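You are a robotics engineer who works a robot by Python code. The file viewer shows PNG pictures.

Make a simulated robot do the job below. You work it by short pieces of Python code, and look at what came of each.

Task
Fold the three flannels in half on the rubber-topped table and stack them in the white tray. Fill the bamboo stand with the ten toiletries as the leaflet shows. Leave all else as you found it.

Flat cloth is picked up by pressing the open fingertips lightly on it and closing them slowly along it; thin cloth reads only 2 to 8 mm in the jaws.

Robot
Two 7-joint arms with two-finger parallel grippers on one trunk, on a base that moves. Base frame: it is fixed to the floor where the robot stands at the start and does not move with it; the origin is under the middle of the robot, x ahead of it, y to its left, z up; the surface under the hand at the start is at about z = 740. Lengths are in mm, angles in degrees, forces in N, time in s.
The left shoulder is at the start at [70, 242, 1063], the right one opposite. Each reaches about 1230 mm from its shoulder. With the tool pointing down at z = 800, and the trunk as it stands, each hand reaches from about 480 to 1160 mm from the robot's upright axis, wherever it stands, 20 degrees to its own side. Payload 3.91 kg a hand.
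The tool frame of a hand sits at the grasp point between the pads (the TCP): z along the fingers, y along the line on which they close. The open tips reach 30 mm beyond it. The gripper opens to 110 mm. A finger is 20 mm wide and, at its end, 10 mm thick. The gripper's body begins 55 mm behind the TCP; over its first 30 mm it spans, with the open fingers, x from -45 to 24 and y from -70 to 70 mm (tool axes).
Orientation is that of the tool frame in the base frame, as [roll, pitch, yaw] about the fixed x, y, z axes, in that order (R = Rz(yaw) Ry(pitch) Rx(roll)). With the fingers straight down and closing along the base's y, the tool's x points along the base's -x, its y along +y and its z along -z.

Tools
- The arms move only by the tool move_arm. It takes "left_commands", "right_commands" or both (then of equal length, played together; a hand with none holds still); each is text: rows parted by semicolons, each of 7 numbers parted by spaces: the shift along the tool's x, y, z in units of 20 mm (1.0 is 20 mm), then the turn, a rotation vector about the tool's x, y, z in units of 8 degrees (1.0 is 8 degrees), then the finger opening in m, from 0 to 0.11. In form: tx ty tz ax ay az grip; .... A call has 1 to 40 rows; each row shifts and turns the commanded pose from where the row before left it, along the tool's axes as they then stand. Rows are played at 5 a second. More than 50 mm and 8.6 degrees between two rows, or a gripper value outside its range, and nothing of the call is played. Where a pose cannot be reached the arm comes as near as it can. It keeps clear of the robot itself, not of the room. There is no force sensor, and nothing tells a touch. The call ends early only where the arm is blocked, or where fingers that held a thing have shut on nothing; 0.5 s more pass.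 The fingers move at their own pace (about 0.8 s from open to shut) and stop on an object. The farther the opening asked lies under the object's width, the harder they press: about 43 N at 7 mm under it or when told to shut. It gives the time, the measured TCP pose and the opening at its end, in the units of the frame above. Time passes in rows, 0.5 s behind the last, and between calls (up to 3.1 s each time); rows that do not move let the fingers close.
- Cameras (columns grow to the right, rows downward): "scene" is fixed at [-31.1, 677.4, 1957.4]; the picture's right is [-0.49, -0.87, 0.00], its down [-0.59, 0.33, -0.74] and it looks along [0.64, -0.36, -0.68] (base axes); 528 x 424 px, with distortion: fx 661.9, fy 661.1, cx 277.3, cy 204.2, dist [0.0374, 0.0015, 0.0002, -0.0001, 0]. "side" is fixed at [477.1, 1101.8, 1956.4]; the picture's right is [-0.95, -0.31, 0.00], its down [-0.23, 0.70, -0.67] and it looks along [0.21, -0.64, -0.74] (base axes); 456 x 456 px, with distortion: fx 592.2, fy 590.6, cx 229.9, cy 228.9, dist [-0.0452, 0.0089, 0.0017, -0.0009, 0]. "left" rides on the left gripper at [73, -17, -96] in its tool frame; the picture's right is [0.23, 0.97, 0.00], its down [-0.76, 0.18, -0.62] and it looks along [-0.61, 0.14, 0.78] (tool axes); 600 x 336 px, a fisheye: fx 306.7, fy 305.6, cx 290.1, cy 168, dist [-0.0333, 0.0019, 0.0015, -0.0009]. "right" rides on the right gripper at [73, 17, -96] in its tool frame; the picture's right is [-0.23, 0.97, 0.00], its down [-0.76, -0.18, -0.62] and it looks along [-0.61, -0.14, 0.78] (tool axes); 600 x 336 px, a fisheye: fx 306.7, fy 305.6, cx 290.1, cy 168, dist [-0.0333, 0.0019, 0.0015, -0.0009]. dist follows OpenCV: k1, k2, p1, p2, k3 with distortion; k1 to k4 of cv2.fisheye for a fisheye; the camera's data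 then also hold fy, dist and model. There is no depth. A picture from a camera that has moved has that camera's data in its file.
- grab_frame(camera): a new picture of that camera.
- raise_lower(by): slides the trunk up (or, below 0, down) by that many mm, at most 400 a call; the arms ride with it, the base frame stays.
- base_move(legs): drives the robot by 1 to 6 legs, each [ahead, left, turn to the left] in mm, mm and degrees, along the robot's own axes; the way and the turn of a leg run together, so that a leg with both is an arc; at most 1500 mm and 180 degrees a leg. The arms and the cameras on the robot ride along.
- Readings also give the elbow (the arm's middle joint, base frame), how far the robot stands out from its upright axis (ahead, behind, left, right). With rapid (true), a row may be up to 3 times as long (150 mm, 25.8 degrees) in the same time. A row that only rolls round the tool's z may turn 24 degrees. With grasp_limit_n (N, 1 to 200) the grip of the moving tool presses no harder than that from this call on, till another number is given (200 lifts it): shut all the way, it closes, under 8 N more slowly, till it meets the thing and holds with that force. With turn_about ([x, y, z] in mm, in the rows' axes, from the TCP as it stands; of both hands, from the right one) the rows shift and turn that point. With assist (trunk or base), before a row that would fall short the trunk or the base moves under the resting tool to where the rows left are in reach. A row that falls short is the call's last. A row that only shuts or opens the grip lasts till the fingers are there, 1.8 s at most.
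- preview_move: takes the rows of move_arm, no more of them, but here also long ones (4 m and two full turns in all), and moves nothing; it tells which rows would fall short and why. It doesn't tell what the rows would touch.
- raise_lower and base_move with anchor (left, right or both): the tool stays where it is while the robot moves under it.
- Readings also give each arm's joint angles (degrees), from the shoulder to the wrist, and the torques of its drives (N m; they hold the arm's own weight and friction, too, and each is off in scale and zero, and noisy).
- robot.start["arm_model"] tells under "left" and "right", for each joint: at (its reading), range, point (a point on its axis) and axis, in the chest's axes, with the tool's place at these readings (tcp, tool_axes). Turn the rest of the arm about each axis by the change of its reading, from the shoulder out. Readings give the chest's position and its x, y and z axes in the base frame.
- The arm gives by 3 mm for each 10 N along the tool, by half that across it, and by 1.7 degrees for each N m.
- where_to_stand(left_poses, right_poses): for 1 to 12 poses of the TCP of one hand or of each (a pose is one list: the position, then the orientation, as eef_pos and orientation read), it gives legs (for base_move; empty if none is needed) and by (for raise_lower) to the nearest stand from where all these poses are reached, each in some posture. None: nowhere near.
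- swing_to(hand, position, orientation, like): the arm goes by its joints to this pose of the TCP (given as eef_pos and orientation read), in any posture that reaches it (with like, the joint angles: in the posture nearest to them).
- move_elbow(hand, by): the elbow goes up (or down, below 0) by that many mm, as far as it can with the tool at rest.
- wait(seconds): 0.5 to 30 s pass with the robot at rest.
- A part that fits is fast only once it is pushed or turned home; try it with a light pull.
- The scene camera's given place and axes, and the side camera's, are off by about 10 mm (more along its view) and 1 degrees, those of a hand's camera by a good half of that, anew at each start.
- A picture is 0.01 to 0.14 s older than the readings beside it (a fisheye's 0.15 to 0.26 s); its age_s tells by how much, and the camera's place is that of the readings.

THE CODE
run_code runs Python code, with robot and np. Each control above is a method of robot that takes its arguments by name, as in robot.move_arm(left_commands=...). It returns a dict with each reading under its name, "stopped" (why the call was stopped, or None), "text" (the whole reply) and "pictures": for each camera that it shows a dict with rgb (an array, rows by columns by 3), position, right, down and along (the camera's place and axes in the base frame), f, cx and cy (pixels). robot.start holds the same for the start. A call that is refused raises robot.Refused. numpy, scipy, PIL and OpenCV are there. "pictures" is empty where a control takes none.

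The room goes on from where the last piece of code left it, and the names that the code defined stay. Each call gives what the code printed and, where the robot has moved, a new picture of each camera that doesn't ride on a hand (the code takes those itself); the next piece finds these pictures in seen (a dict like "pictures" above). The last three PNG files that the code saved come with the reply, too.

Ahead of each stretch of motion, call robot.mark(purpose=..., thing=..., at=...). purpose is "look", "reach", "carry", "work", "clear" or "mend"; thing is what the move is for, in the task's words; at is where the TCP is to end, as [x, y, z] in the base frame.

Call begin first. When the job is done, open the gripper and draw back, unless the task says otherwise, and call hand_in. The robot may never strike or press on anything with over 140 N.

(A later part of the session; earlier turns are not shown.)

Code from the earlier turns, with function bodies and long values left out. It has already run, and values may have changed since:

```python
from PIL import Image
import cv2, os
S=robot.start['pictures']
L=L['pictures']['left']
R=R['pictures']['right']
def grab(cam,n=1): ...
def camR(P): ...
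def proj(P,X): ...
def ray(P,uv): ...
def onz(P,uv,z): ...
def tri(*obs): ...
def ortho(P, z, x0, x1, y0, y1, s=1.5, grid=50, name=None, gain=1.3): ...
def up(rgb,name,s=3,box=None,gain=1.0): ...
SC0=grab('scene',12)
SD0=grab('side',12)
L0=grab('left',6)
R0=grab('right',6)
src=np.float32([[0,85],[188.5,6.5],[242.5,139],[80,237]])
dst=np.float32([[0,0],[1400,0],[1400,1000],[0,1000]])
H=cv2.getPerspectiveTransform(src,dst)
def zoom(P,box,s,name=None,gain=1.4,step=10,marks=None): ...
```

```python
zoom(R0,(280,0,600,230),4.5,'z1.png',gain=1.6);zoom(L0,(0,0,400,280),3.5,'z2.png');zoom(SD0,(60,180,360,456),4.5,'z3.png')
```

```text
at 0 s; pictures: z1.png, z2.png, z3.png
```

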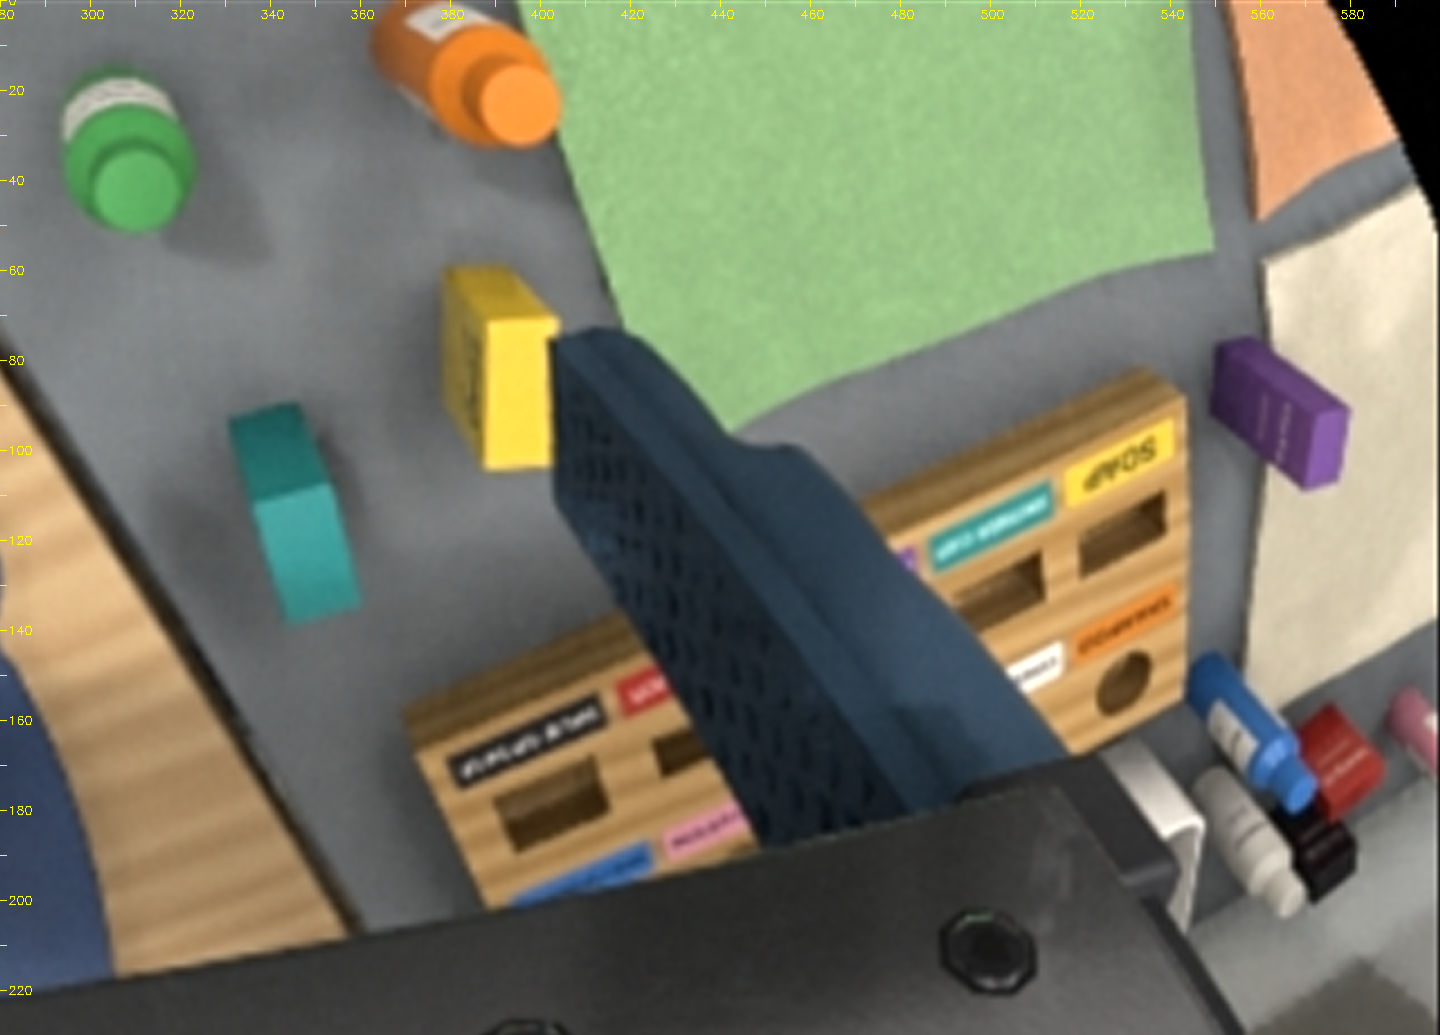

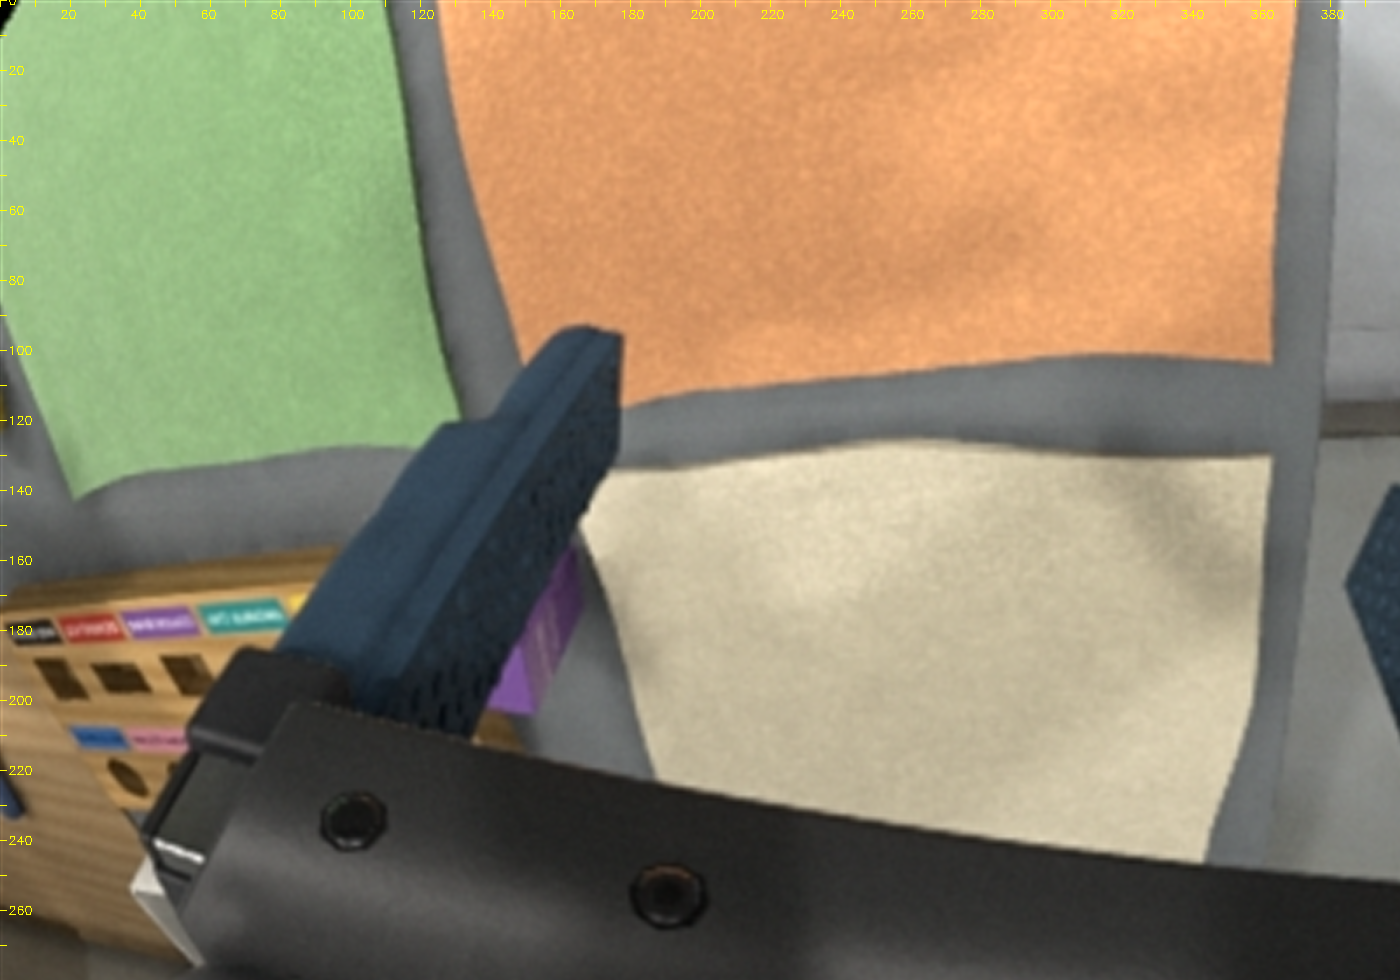

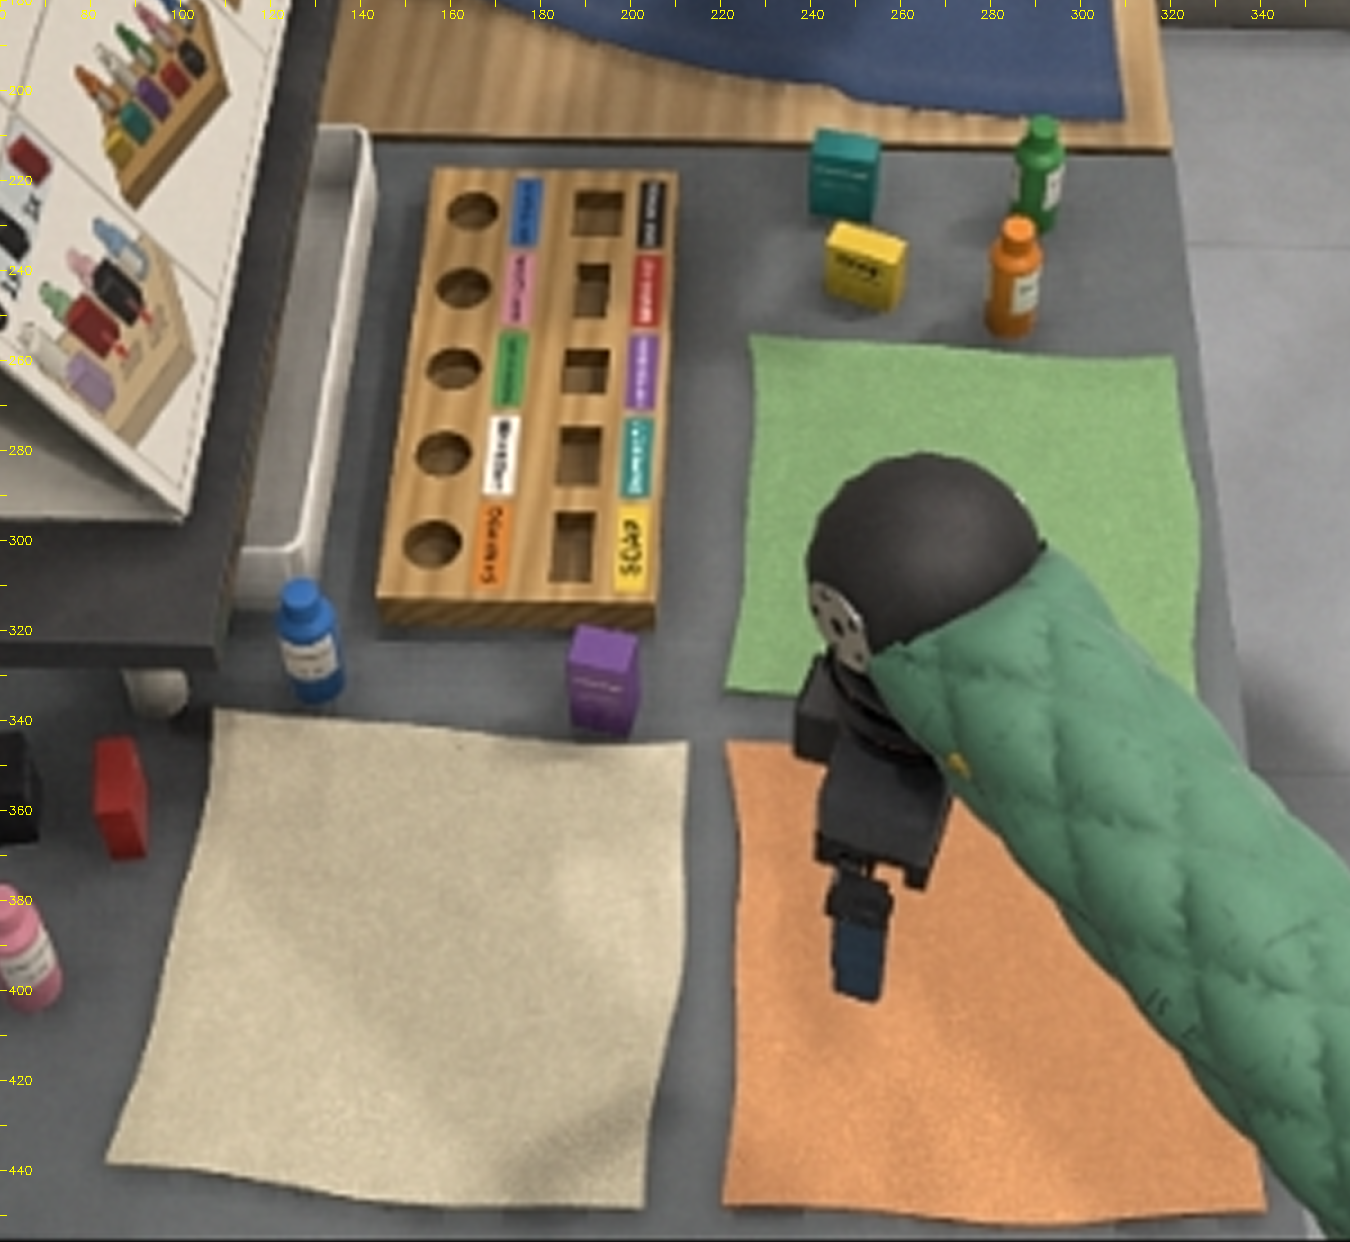

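```python
from scipy.spatial.transform import Rotation as Rot
from scipy.optimize import least_squares
np.set_printoptions(suppress=True,precision=1,linewidth=160)
VIEWS={}
def addview(name,cam,P,obs): VIEWS[name]=dict(cam=cam,P=P,obs=dict(obs))
addview('sc0','scene',SC0,dict(sBL=(178.6,298.4),sFL=(223.6,334.0),sBR=(275.0,228.4),sFR=(318.6,258.2),H1=(198.2,295.6),H2=(218.0,280.8),H3=(236.8,266.8),H4=(254.8,253.6),H5=(272.2,240.6),
 P1=(220.6,314.2),P2=(240.2,298.6),P3=(259.2,283.8),P4=(277.2,269.6),P5=(294.4,256.2),gBR=(302.2,299.8),gFR=(385.2,366.6),gBL=(221.8,362.0),oBR=(211.6,371.6),bBL=(41,361),bFR=(205,367),
 cG=(392,294.8),cO=(361.8,311),cB=(155.6,283.8),cP=(57,300.2),cW=(129,267.6),shL=(60.6,260),shR=(273.6,129.6),lfL=(80,237.2),lfR=(242.8,138.8),tFR=(436.2,327)))
addview('sd0','side',SD0,dict(sBL=(143.8,312.4),sFL=(205.8,313.8),sBR=(156.6,217.2),sFR=(210.6,218.2),H1=(156,301),H2=(158.4,280.8),H3=(160.8,262),H4=(163,244),H5=(165,226.8),
 P1=(187.2,301.6),P2=(188.6,281.2),P3=(190.2,262.4),P4=(191.4,244.4),P5=(192.8,227.2),gBR=(226.4,254.4),gBL=(221.2,333.4),gFR=(320.9,259.1),oBR=(221.4,344.6),bFR=(212.8,344.8),bBL=(83.6,438),bFL=(203.3,448.2),oBL=(220.7,447.3),
 cG=(291.8,208),cO=(286.4,230.4),cB=(126.4,311.2),cP=(59.6,379.6),shL=(108,323.2),shR=(144,127.6),lfL=(100.6,295.6),lfR=(131.4,146.4),tFR=(320.2,214.2)))
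addview('r0','right',R0,dict(cG=(310.2,42),cO=(395.6,23.1),gBL=(549.8,55.6),oBR=(559.3,49.3),bFR=(560.4,57.8),sFL=(543.8,88.9),sFR=(372,166.7),P5=(402.7,178.9),P1=(529.3,118.7),H1=(529.8,151.6),cB=(568.4,176.7),cW=(566.9,200.7)))
addview('l0','left',L0,dict(gBR=(21.4,143.1),oBL=(363.7,104),bFL=(363.4,130.3),P5=(17.4,194),P4=(34.6,193.4),H5=(36,222)))
CAMS=['scene','side','left','right']
CORR={c:np.zeros(6) for c in CAMS}
def corr(P,cam,c=None):
    c=CORR[cam] if c is None else c
    R=camR(P);Q=dict(P)
    Q['position']=P['position']+c[:3]@R
    R2=Rot.from_rotvec(np.radians(c[3:])).as_matrix()@R
    Q['right'],Q['down'],Q['along']=R2
    return Q
PT={}
PLANES={'cloth':['gBR','gFR','gBL','oBR','bBL','bFR','bFL','oBL'],'stand':['sBL','sFL','sBR','sFR']+['H%d'%i for i in range(1,6)]+['P%d'%i for i in range(1,6)]}
EXTRA=[]
def BA(verbose=True):
    from collections import Counter
    cnt=Counter(k for v in VIEWS.values() for k in v['obs'])
    names=[k for k in cnt if cnt[k]>1]
    X0=np.array([tri(*[(corr(v['P'],v['cam']),v['obs'][k]) for v in VIEWS.values() if k in v['obs']])[0] for k in names])
    ix={k:i for i,k in enumerate(names)}
    def res(p,det=False):
        C={c:p[6*i:6*i+6] for i,c in enumerate(CAMS)};X=p[24:].reshape(-1,3);r=[];D={}
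        for n,v in VIEWS.items():
            ks=[k for k in v['obs'] if k in ix]
            e=proj(corr(v['P'],v['cam'],C[v['cam']]),X[[ix[k] for k in ks]])-np.array([v['obs'][k] for k in ks])
            D[n]=dict(zip(ks,e));r.append(e.ravel()/(0.4 if v['cam'] in('scene','side') else 0.8))
        for c in CAMS:
            s=np.array([7,7,14,.7,.7,.7]) if c in('scene','side') else np.array([3.5,3.5,5,.5,.5,.5])
            r.append(C[c]/s)
        for pl,ks in PLANES.items():
            z=X[[ix[k] for k in ks if k in ix],2]
            if len(z): r.append((z-z.mean())/(1.0 if pl.startswith('cloth') else 0.3))
        for f in EXTRA: r.append(np.atleast_1d(f(C,{k:X[i] for k,i in ix.items()})))
        return D if det else np.concatenate(r)
    p0=np.r_[np.concatenate([CORR[c] for c in CAMS]),X0.ravel()]
    s=least_squares(res,p0,loss='soft_l1',f_scale=2)
    for i,c in enumerate(CAMS): CORR[c]=s.x[6*i:6*i+6]
    for k,i in ix.items(): PT[k]=s.x[24+3*i:27+3*i]
    D=res(s.x,True)
    if verbose:
        for c in CAMS: print(c,np.round(CORR[c],2).tolist())
        for n,d in D.items():
            e={k:np.linalg.norm(v) for k,v in d.items()};k=max(e,key=e.get);print(n,'rms %.2f'%np.sqrt(np.mean(np.square(list(e.values())))),'worst',k,d[k])
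BA()
ang=np.degrees(np.arctan2(*( (PT['H1']-PT['H5'])[[1,0]] )))-90
print(ang)
def T(X,a=17.0):
    X=np.asarray(X,float);c,s=np.cos(np.radians(a)),np.sin(np.radians(a));Y=X.copy()
    Y[...,0]=c*X[...,0]+s*X[...,1];Y[...,1]=-s*X[...,0]+c*X[...,1];return Y
def B(X,a=17.0): return T(X,-a)
for k,v in PT.items(): print(k,v,T(v))
```

```text
scene [2.85, 2.97, -11.97, -0.21, -0.75, 0.26]
side [-0.17, 1.03, 5.64, -0.66, -0.6, -0.13]
left [-0.14, -1.91, -2.83, -0.22, 0.13, -0.58]
right [1.57, 3.02, 3.09, 0.18, -0.33, -0.09]
sc0 rms 0.22 worst sFL [-0.2  0.6]
sd0 rms 0.23 worst tFR [0.1 0.6]
r0 rms 0.56 worst bFR [0.5 1. ]
l0 rms 0.45 worst gBR [-0.2 -0.8]
16.78972263106438
sBL [916.  378.1 768.1] [986.5  93.8 768.1]
sFL [774.  334.  768.2] [837.8  93.1 768.2]
sBR [1008.4   71.1  768.1] [ 985.2 -226.9  768.1]
sFR [865.   28.9 768.1] [ 835.7 -225.2  768.1]
H1 [901.2 336.4 768.1] [960.2  58.2 768.1]
H2 [919.5 276.6 768.1] [960.2  -4.3 768.1]
H3 [937.1 217.5 768.1] [959.8 -66.  768.1]
H4 [954.8 158.4 768.1] [ 959.4 -127.7  768.1]
H5 [973.   98.5 768.1] [ 959.3 -190.3  768.1]
P1 [827.9 314.6 768.1] [883.7  58.8 768.1]
P2 [846.3 255.1 768.1] [883.9  -3.4 768.1]
P3 [863.9 195.7 768.1] [883.4 -65.4 768.1]
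P4 [882.1 136.4 768.1] [ 883.5 -127.5  768.1]
P5 [900.2  77.  768.1] [ 883.3 -189.6  768.1]
gBR [789.3 121.9 745. ] [ 790.4 -114.2  745. ]
gFR [545.   61.1 745.1] [ 539.1 -100.9  745.1]
gBL [725.8 362.6 745.8] [800.1 134.6 745.8]
oBR [715.6 391.4 744.9] [798.8 165.1 744.9]
bBL [919.4 697.  745.2] [1083.   397.7  745.2]
bFR [733.5 398.4 744.6] [818.  166.6 744.6]
cG [651.5 -25.3 822. ] [ 615.6 -214.7  822. ]
cO [645.5  60.5 823.5] [ 635.  -130.8  823.5]
cB [935.3 420.5 823.5] [1017.3  128.7  823.5]
cP [996.3 624.5 824.2] [1135.3  305.9  824.2]
cW [1010.1  455.6  824. ] [1099.2  140.3  824. ]
shL [ 852.9  605.8 1077.3] [ 992.7  330.  1077.3]
shR [1010.9   76.3 1080.9] [ 989.  -222.6 1080.9]
lfL [ 889.6  558.2 1080.7] [1013.9  273.7 1080.7]
lfR [1007.3  156.2 1086.3] [1008.9 -145.1 1086.3]
tFR [ 580.5 -111.9  733.4] [ 522.4 -276.7  733.4]
bFL [673.1 640.  744.8] [830.8 415.2 744.8]
oBL [639.4 627.7 745.3] [795.  413.4 745.3]
at 0 s; pictures: none, as the robot has not moved
```

```python
A0=16.8
def T(X,a=None):
    a=A0 if a is None else a
    X=np.asarray(X,float);c,s=np.cos(np.radians(a)),np.sin(np.radians(a));Y=X.copy()
    Y[...,0]=c*X[...,0]+s*X[...,1];Y[...,1]=-s*X[...,0]+c*X[...,1];return Y
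def B(X): return T(X,-A0)
sc=corr(SC0,'scene');sd=corr(SD0,'side');r0=corr(R0,'right');l0=corr(L0,'left')
for n,a,b in [('trayFL',(169,277.4),(126.4,301.4)),('trayFR',(263,211.4),(141,208.6)),('shelf under L',(61,266.6),(108.6,328.4))]:
    X,e=tri((sc,a),(sd,b));print(n,T(X),e)
for n,a in [('BL',(122,240)),('BR',(217,179.6))]: print(n,T(onz(sc,a,798)))
print('table back',T(onz(sc,[(0,329),(120,254)],741)),'left',T(onz(sc,[(0,343),(30,378)],741)))
print('shelf back',T(onz(sc,[(0,197),(45,173)],1080)))
AM=robot.start['arm_model']
def FK(h,q,st):
    m=AM[h];pts=np.array(m['point'],float);ax=np.array(m['axis'],float);tcp=np.array(m['tcp'],float);Rt=np.array(m['tool_axes'],float)
    for i in range(7):
        R=Rot.from_rotvec(ax[i]/np.linalg.norm(ax[i])*np.radians(q[i]-m['at'][i])).as_matrix();o=pts[i].copy()
        pts[i+1:]=(pts[i+1:]-o)@R.T+o;ax[i+1:]=ax[i+1:]@R.T;tcp=R@(tcp-o)+o;Rt=Rt@R.T
    C=np.array(st['chest axes']);c=np.array(st['chest position'])
    return pts@C+c,ax@C,tcp@C+c,(Rt@C).T
def pose(st,h): return np.array(st[h+'_eef_pos'],float),Rot.from_euler('xyz',st[h+'_orientation'],degrees=True).as_matrix()
st=robot.start
for h in('left','right'):
    pts,ax,tcp,Rt=FK(h,st[h+'_joint angles'],st);print(h,pts,tcp)
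p,R=pose(st,'right')
mk=np.array([[0,55,30],[0,-55,30],[24,70,-55],[-45,70,-55],[24,-70,-55],[-45,-70,-55],[24,70,-85],[-45,70,-85],[73,17,-96],[0,0,-190]])@R.T+p
zoom(SD0,(270,50,370,190),9,'z1.png',gain=2.0,marks=proj(sd,mk));zoom(SC0,(370,125,480,270),9,'z2.png',gain=2.0,marks=proj(sc,mk))
print(np.linalg.norm(mk[-1]-sd['position'])/592, np.linalg.norm(mk[-1]-sc['position'])/662)
```

```text
trayFL [1024.6   90.1  804. ] [0.12216179646024478, 0.12216179646050854]
trayFR [1025.8 -220.7  803.7] [0.044077954993756, 0.04407795499358439]
shelf under L [ 992.1  335.5 1062.2] [0.6187188214392774, 0.6187188214393456]
BL [1205.5   88.8  798. ]
BR [1207.9 -228.3  798. ]
table back [[1224.7  417.5  741. ]
 [1220.4   94.   741. ]] left [[1190.3  436.8  741. ]
 [1064.6  439.2  741. ]]
shelf back [[1219.5  321.7 1080. ]
 [1221.6  220.1 1080. ]]
left [[  69.9  155.8 1063.3]
 [  69.9  242.5 1063.2]
 [  84.2  404.1 1063.7]
 [ 153.6  778.  1071.2]
 [ 304.3  719.3 1098.4]
 [ 580.9  529.1 1149.4]
 [ 581.3  529.3 1094.4]] [582.2 529.6 959.4]
right [[  70.  -155.9 1063.3]
 [  70.  -242.5 1063.2]
 [ 199.3 -338.4 1083.3]
 [ 522.  -532.3 1137.7]
 [ 581.  -381.9 1166.2]
 [ 630.1  -49.  1210.8]
 [ 630.5  -48.9 1155.7]] [ 631.6  -48.8 1020.7]
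2.324924965948891 1.8913016711215729
at 0 s; pictures: z1.png, z2.png
```

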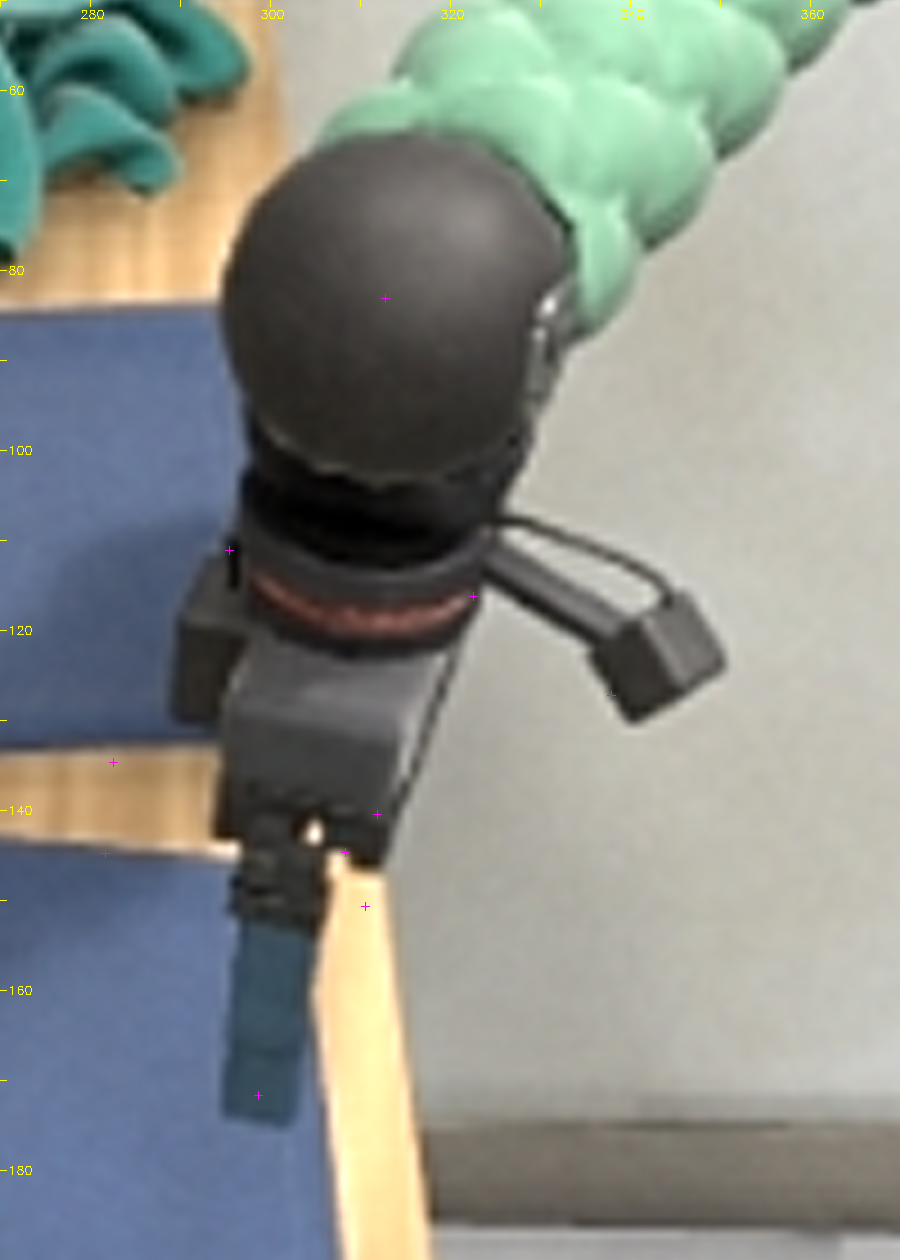

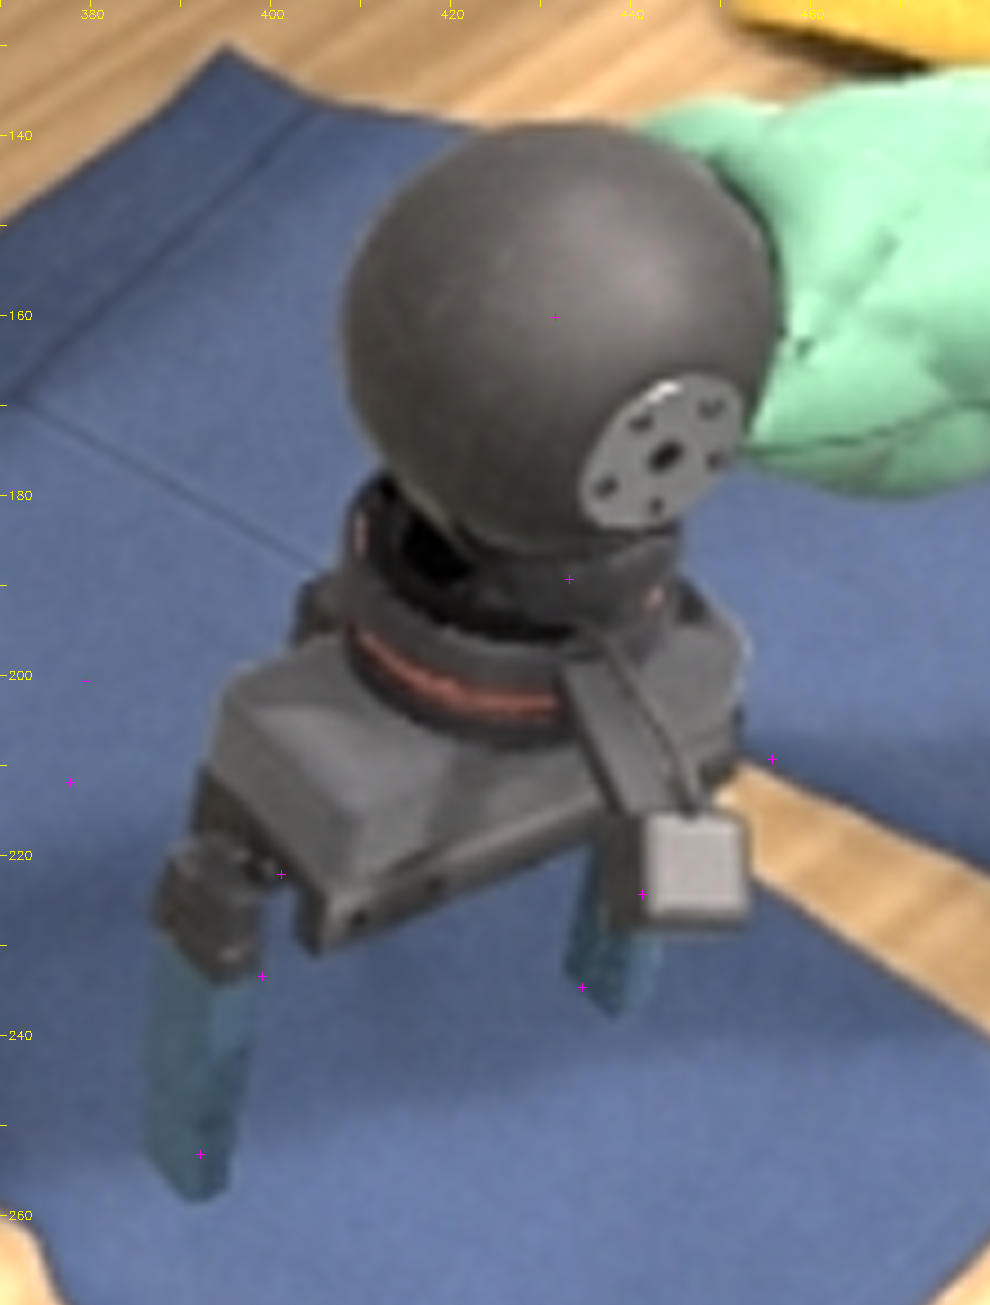

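```python
KN=[] # known points seen by cameras: (view, uv, fn(d)->X, sigma)
def ball(st,h):
    p,R=pose(st,h);return p-190*R[:,2]
KN+= [('sc0',(432.4,163.1),ball(st,'right'),1.5),('sd0',(314.4,84.3),ball(st,'right'),1.5),('sc0',(149.2,327),ball(st,'left'),1.5),('sd0',(266.1,306.9),ball(st,'left'),1.5)]
def fkn(C,X):
    return np.concatenate([(proj(corr(VIEWS[v]['P'],VIEWS[v]['cam'],C[VIEWS[v]['cam']]),Xw)-np.array(uv))/s for v,uv,Xw,s in KN])
EXTRA[:]=[fkn]
BA();print(fkn(CORR,None))
for k in ['gBR','oBL','H1','H5','shL','cG']: print(k,T(PT[k]))
sc=corr(SC0,'scene');sd=corr(SD0,'side');r0=corr(R0,'right');l0=corr(L0,'left')
zoom(L0,(340,0,600,336),3,'z1.png');zoom(SD0,(0,280,140,456),6,'z2.png');zoom(SD0,(300,150,456,456),3,'z3.png')
print(T(onz(l0,[(400,119),(560,119),(545,75),(580,120),(530,10)],0)))
print(T(onz(sd,[(5,315),(0,345),(0,412),(30,456)],1200)))
print(T(onz(sd,[(379,390),(400,345),(440,330)],300)))
```

```text
scene [3.63, -0.05, -11.4, -0.21, -0.68, 0.39]
side [-0.07, -0.15, 5.5, -0.7, -0.51, -0.02]
left [-0.67, -0.8, -2.62, -0.12, 0.19, -0.45]
right [1.32, 5.77, 3.56, 0.27, -0.41, 0.01]
sc0 rms 0.22 worst sFL [-0.2  0.6]
sd0 rms 0.24 worst tFR [0.1 0.6]
r0 rms 0.56 worst bFR [0.6 1. ]
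l0 rms 0.46 worst gBR [-0.3 -0.8]
[-0.1 -0.6 -0.4 -0.   0.3 -0.4  0.2  0.3]
gBR [ 792.9 -112.9  746.8]
oBL [794.4 414.7 747.1]
H1 [961.5  60.7 770.1]
H5 [ 962.1 -187.9  770.1]
shL [ 992.6  332.8 1079. ]
cG [ 618.6 -214.   824.3]
[[1246.9  750.     0. ]
 [1238.7 1760.4    0. ]
 [1000.1 1517.1    0. ]
 [1238.  1980.7    0. ]
 [ 709.5 1332.2    0. ]]
[[1122.6  402.3 1200. ]
 [1115.6  455.3 1200. ]
 [1086.8  559.8 1200. ]
 [1031.6  618.8 1200. ]]
[[ 322.1   43.3  300. ]
 [ 229.1 -117.7  300. ]
 [  84.9 -177.3  300. ]]
at 0 s; pictures: z1.png, z2.png, z3.png
```

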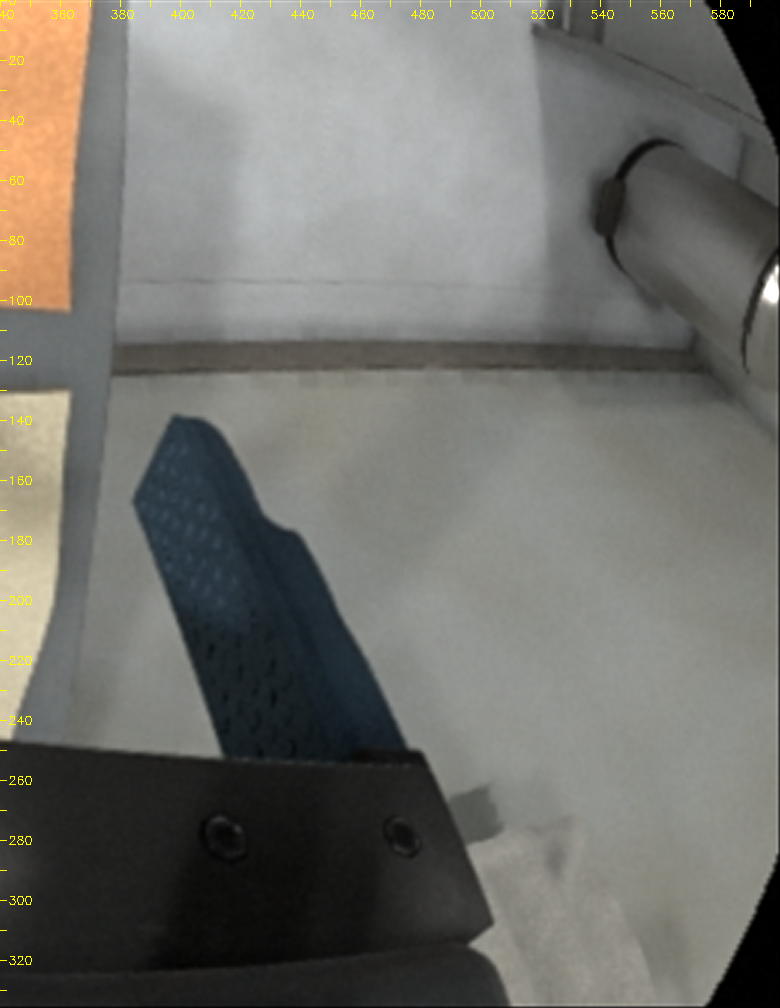

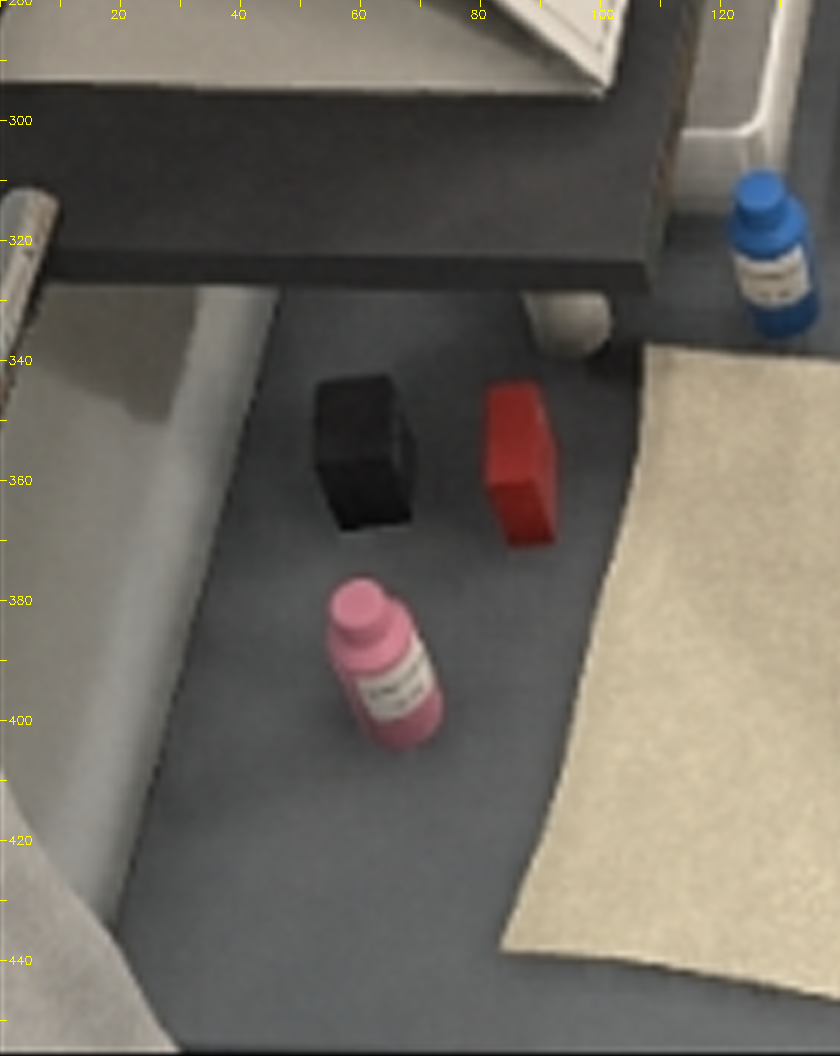

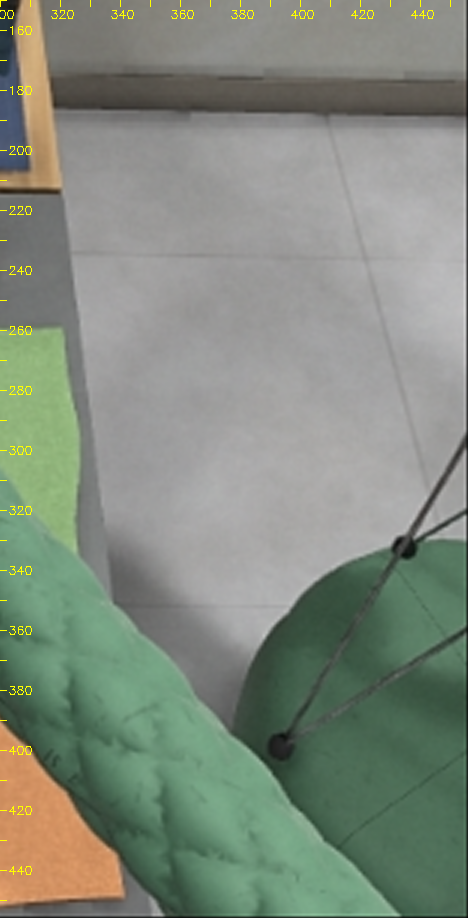

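```python
from scipy.interpolate import PchipInterpolator
from scipy.spatial.transform import Slerp
RZ=lambda a:Rot.from_euler('z',a,degrees=True).as_matrix()
RY=lambda a:Rot.from_euler('y',a,degrees=True).as_matrix()
RX=lambda a:Rot.from_euler('x',a,degrees=True).as_matrix()
RDOWN=np.array([[-1,0,0],[0,1,0],[0,0,-1.]])
def ORI(roll=0,tilt=0,head=0):
    # table frame. roll: turn about the vertical from camera-towards-robot; tilt: fingers lean towards +u; head: then turned about the vertical
    return RZ(head)@RY(-tilt)@RZ(roll)@RDOWN
def tpose(st,h):
    p,R=pose(st,h);return T(p),RZ(-A0)@R
LAST={'st':robot.start};CMD={};GRIP={'left':0.11,'right':0.11}
def rebase(hs=('left','right')):
    for h in hs: CMD[h]=tpose(LAST['st'],h)
def show(r,hs=('left','right')):
    LAST['st']=r
    print('t',r['time'],'stopped',r['stopped'])
    for h in hs:
        p,R=tpose(r,h)
        e=''
        if h in CMD: e='err %s rot %s'%(p-CMD[h][0],np.degrees(Rot.from_matrix(R@CMD[h][1].T).as_rotvec()))
        print(h,p,'gap',r[h+'_finger_gap'],e,'\n   q',r[h+'_joint angles'],'elbow',T(r[h+'_elbow']),'\n   tq',r[h+'_joint torques'])
d=B([100,100,0])[:2];th=np.radians(A0-0.2)
al=(th/2)/np.sin(th/2)*(RZ(-np.degrees(th)/2)[:2,:2]@d)
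print(d,al)
p0,_=pose(robot.start,'left')
robot.mark(purpose='reach',thing='green flannel',at=(RZ(A0)@p0+np.r_[d,0]).tolist())
r=robot.base_move(legs=[[float(al[0]),float(al[1]),A0-0.2]])
show(r);print(r['text']);rebase()
```

```text
[ 66.8 124.6] [ 84.4 114.1]
t 2.0 stopped None
left [689.8 631.2 953.1] gap 110.0  
   q [91.8, 85.0, -81.8, 119.2, 94.8, -98.5, 34.6] elbow [ 254.9  878.8 1071. ] 
   tq [20.91, -1.38, 18.53, -3.14, -0.12, -0.05, -0.06]
right [ 738.8   52.6 1015.2] gap 110.0  
   q [98.8, 36.3, -83.1, 116.6, 101.5, -97.5, 81.5] elbow [ 619.1 -433.5 1137. ] 
   tq [45.44, -3.13, 17.58, -7.23, 0.14, 0.1, -0.54]
time: 2.0
left_eef_pos: [477.9, 803.6, 953.1]
left_orientation: [-179.9, -0.1, -163.4]
left_finger_gap: 110.0
left_joint angles: [91.8, 85.0, -81.8, 119.2, 94.8, -98.5, 34.6]
left_joint torques: [20.91, -1.38, 18.53, -3.14, -0.12, -0.05, -0.06]
left_elbow: [-10.0, 915.0, 1071.0]
right_eef_pos: [692.1, 263.9, 1015.2]
right_orientation: [-179.9, -0.1, -163.4]
right_finger_gap: 110.0
right_joint angles: [98.8, 36.3, -83.1, 116.6, 101.5, -97.5, 81.5]
right_joint torques: [45.44, -3.13, 17.58, -7.23, 0.14, 0.1, -0.54]
right_elbow: [718.0, -236.0, 1137.0]
trunk travel left (down, up): [-508.0, 432.0]
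robot x, y, heading: [67.3, 124.3, 16.7]
stands out: [690.0, 270.0, 860.0, 610.0]
chest position: [72.8, 130.9, 1062.5]
chest axes: [[0.9582, 0.2861, -0.0077], [-0.2862, 0.9582, -0.0027], [0.0066, 0.0048, 1.0]]
at 2 s; pictures: scene, side
```

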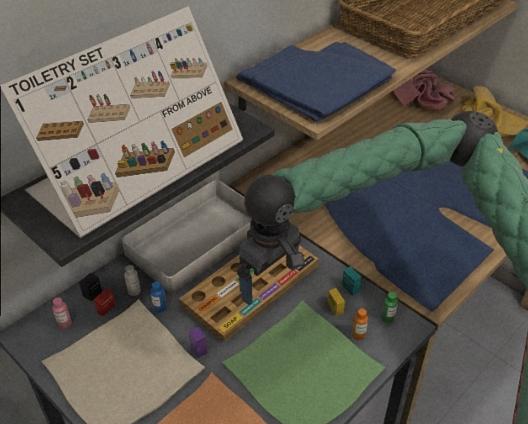

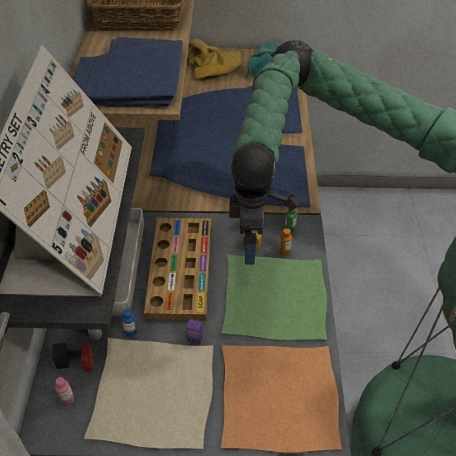

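```python
def orthoT(P,z,u0,u1,v0,v1,s=1.5,grid=50,name=None,gain=1.3,marks=None):
    us=u1-np.arange(int((u1-u0)*s))/s; vs=v1-np.arange(int((v1-v0)*s))/s
    V,U=np.meshgrid(vs,us); uv=proj(P,B(np.stack([U,V,np.full_like(U,z)],-1))).astype(np.float32)
    im=cv2.remap(np.asarray(P['rgb'],np.float32),uv[...,0],uv[...,1],cv2.INTER_CUBIC)
    im=np.clip(im*gain,0,255).astype(np.uint8).copy()
    if grid:
        ov=im.copy()
        for x in range(int(np.ceil(u0/grid))*grid,int(u1),grid):
            r=int(round((u1-x)*s));cv2.line(ov,(0,r),(im.shape[1],r),(255,255,0),1)
        for y in range(int(np.ceil(v0/grid))*grid,int(v1),grid):
            c=int(round((v1-y)*s));cv2.line(ov,(c,0),(c,im.shape[0]),(255,255,0),1)
        im=cv2.addWeighted(ov,0.3,im,0.7,0)
        for x in range(int(np.ceil(u0/grid))*grid,int(u1),grid):
            cv2.putText(im,str(x),(2,int((u1-x)*s)-2),0,0.4,(255,255,255),1)
        for y in range(int(np.ceil(v0/grid))*grid,int(v1),grid):
            cv2.putText(im,str(y),(int((v1-y)*s)+2,12),0,0.4,(255,255,255),1)
    if marks is not None:
        for m in marks: cv2.drawMarker(im,(int(round((v1-m[1])*s)),int(round((u1-m[0])*s))),(255,0,255),cv2.MARKER_CROSS,11,1)
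    if name: Image.fromarray(im).save(name)
    return im
SC1=grab('scene',10);SD1=grab('side',10);L1=grab('left',6);R1=grab('right',6)
orthoT(corr(SD1,'side'),746,500,1250,-300,460,s=1.8,name='o1.png')
zoom(R1,(0,0,600,336),2.5,'z1.png',step=20);zoom(L1,(0,0,600,336),2.5,'z2.png',step=20)
```

```text
at 2 s; pictures: o1.png, z1.png, z2.png
```

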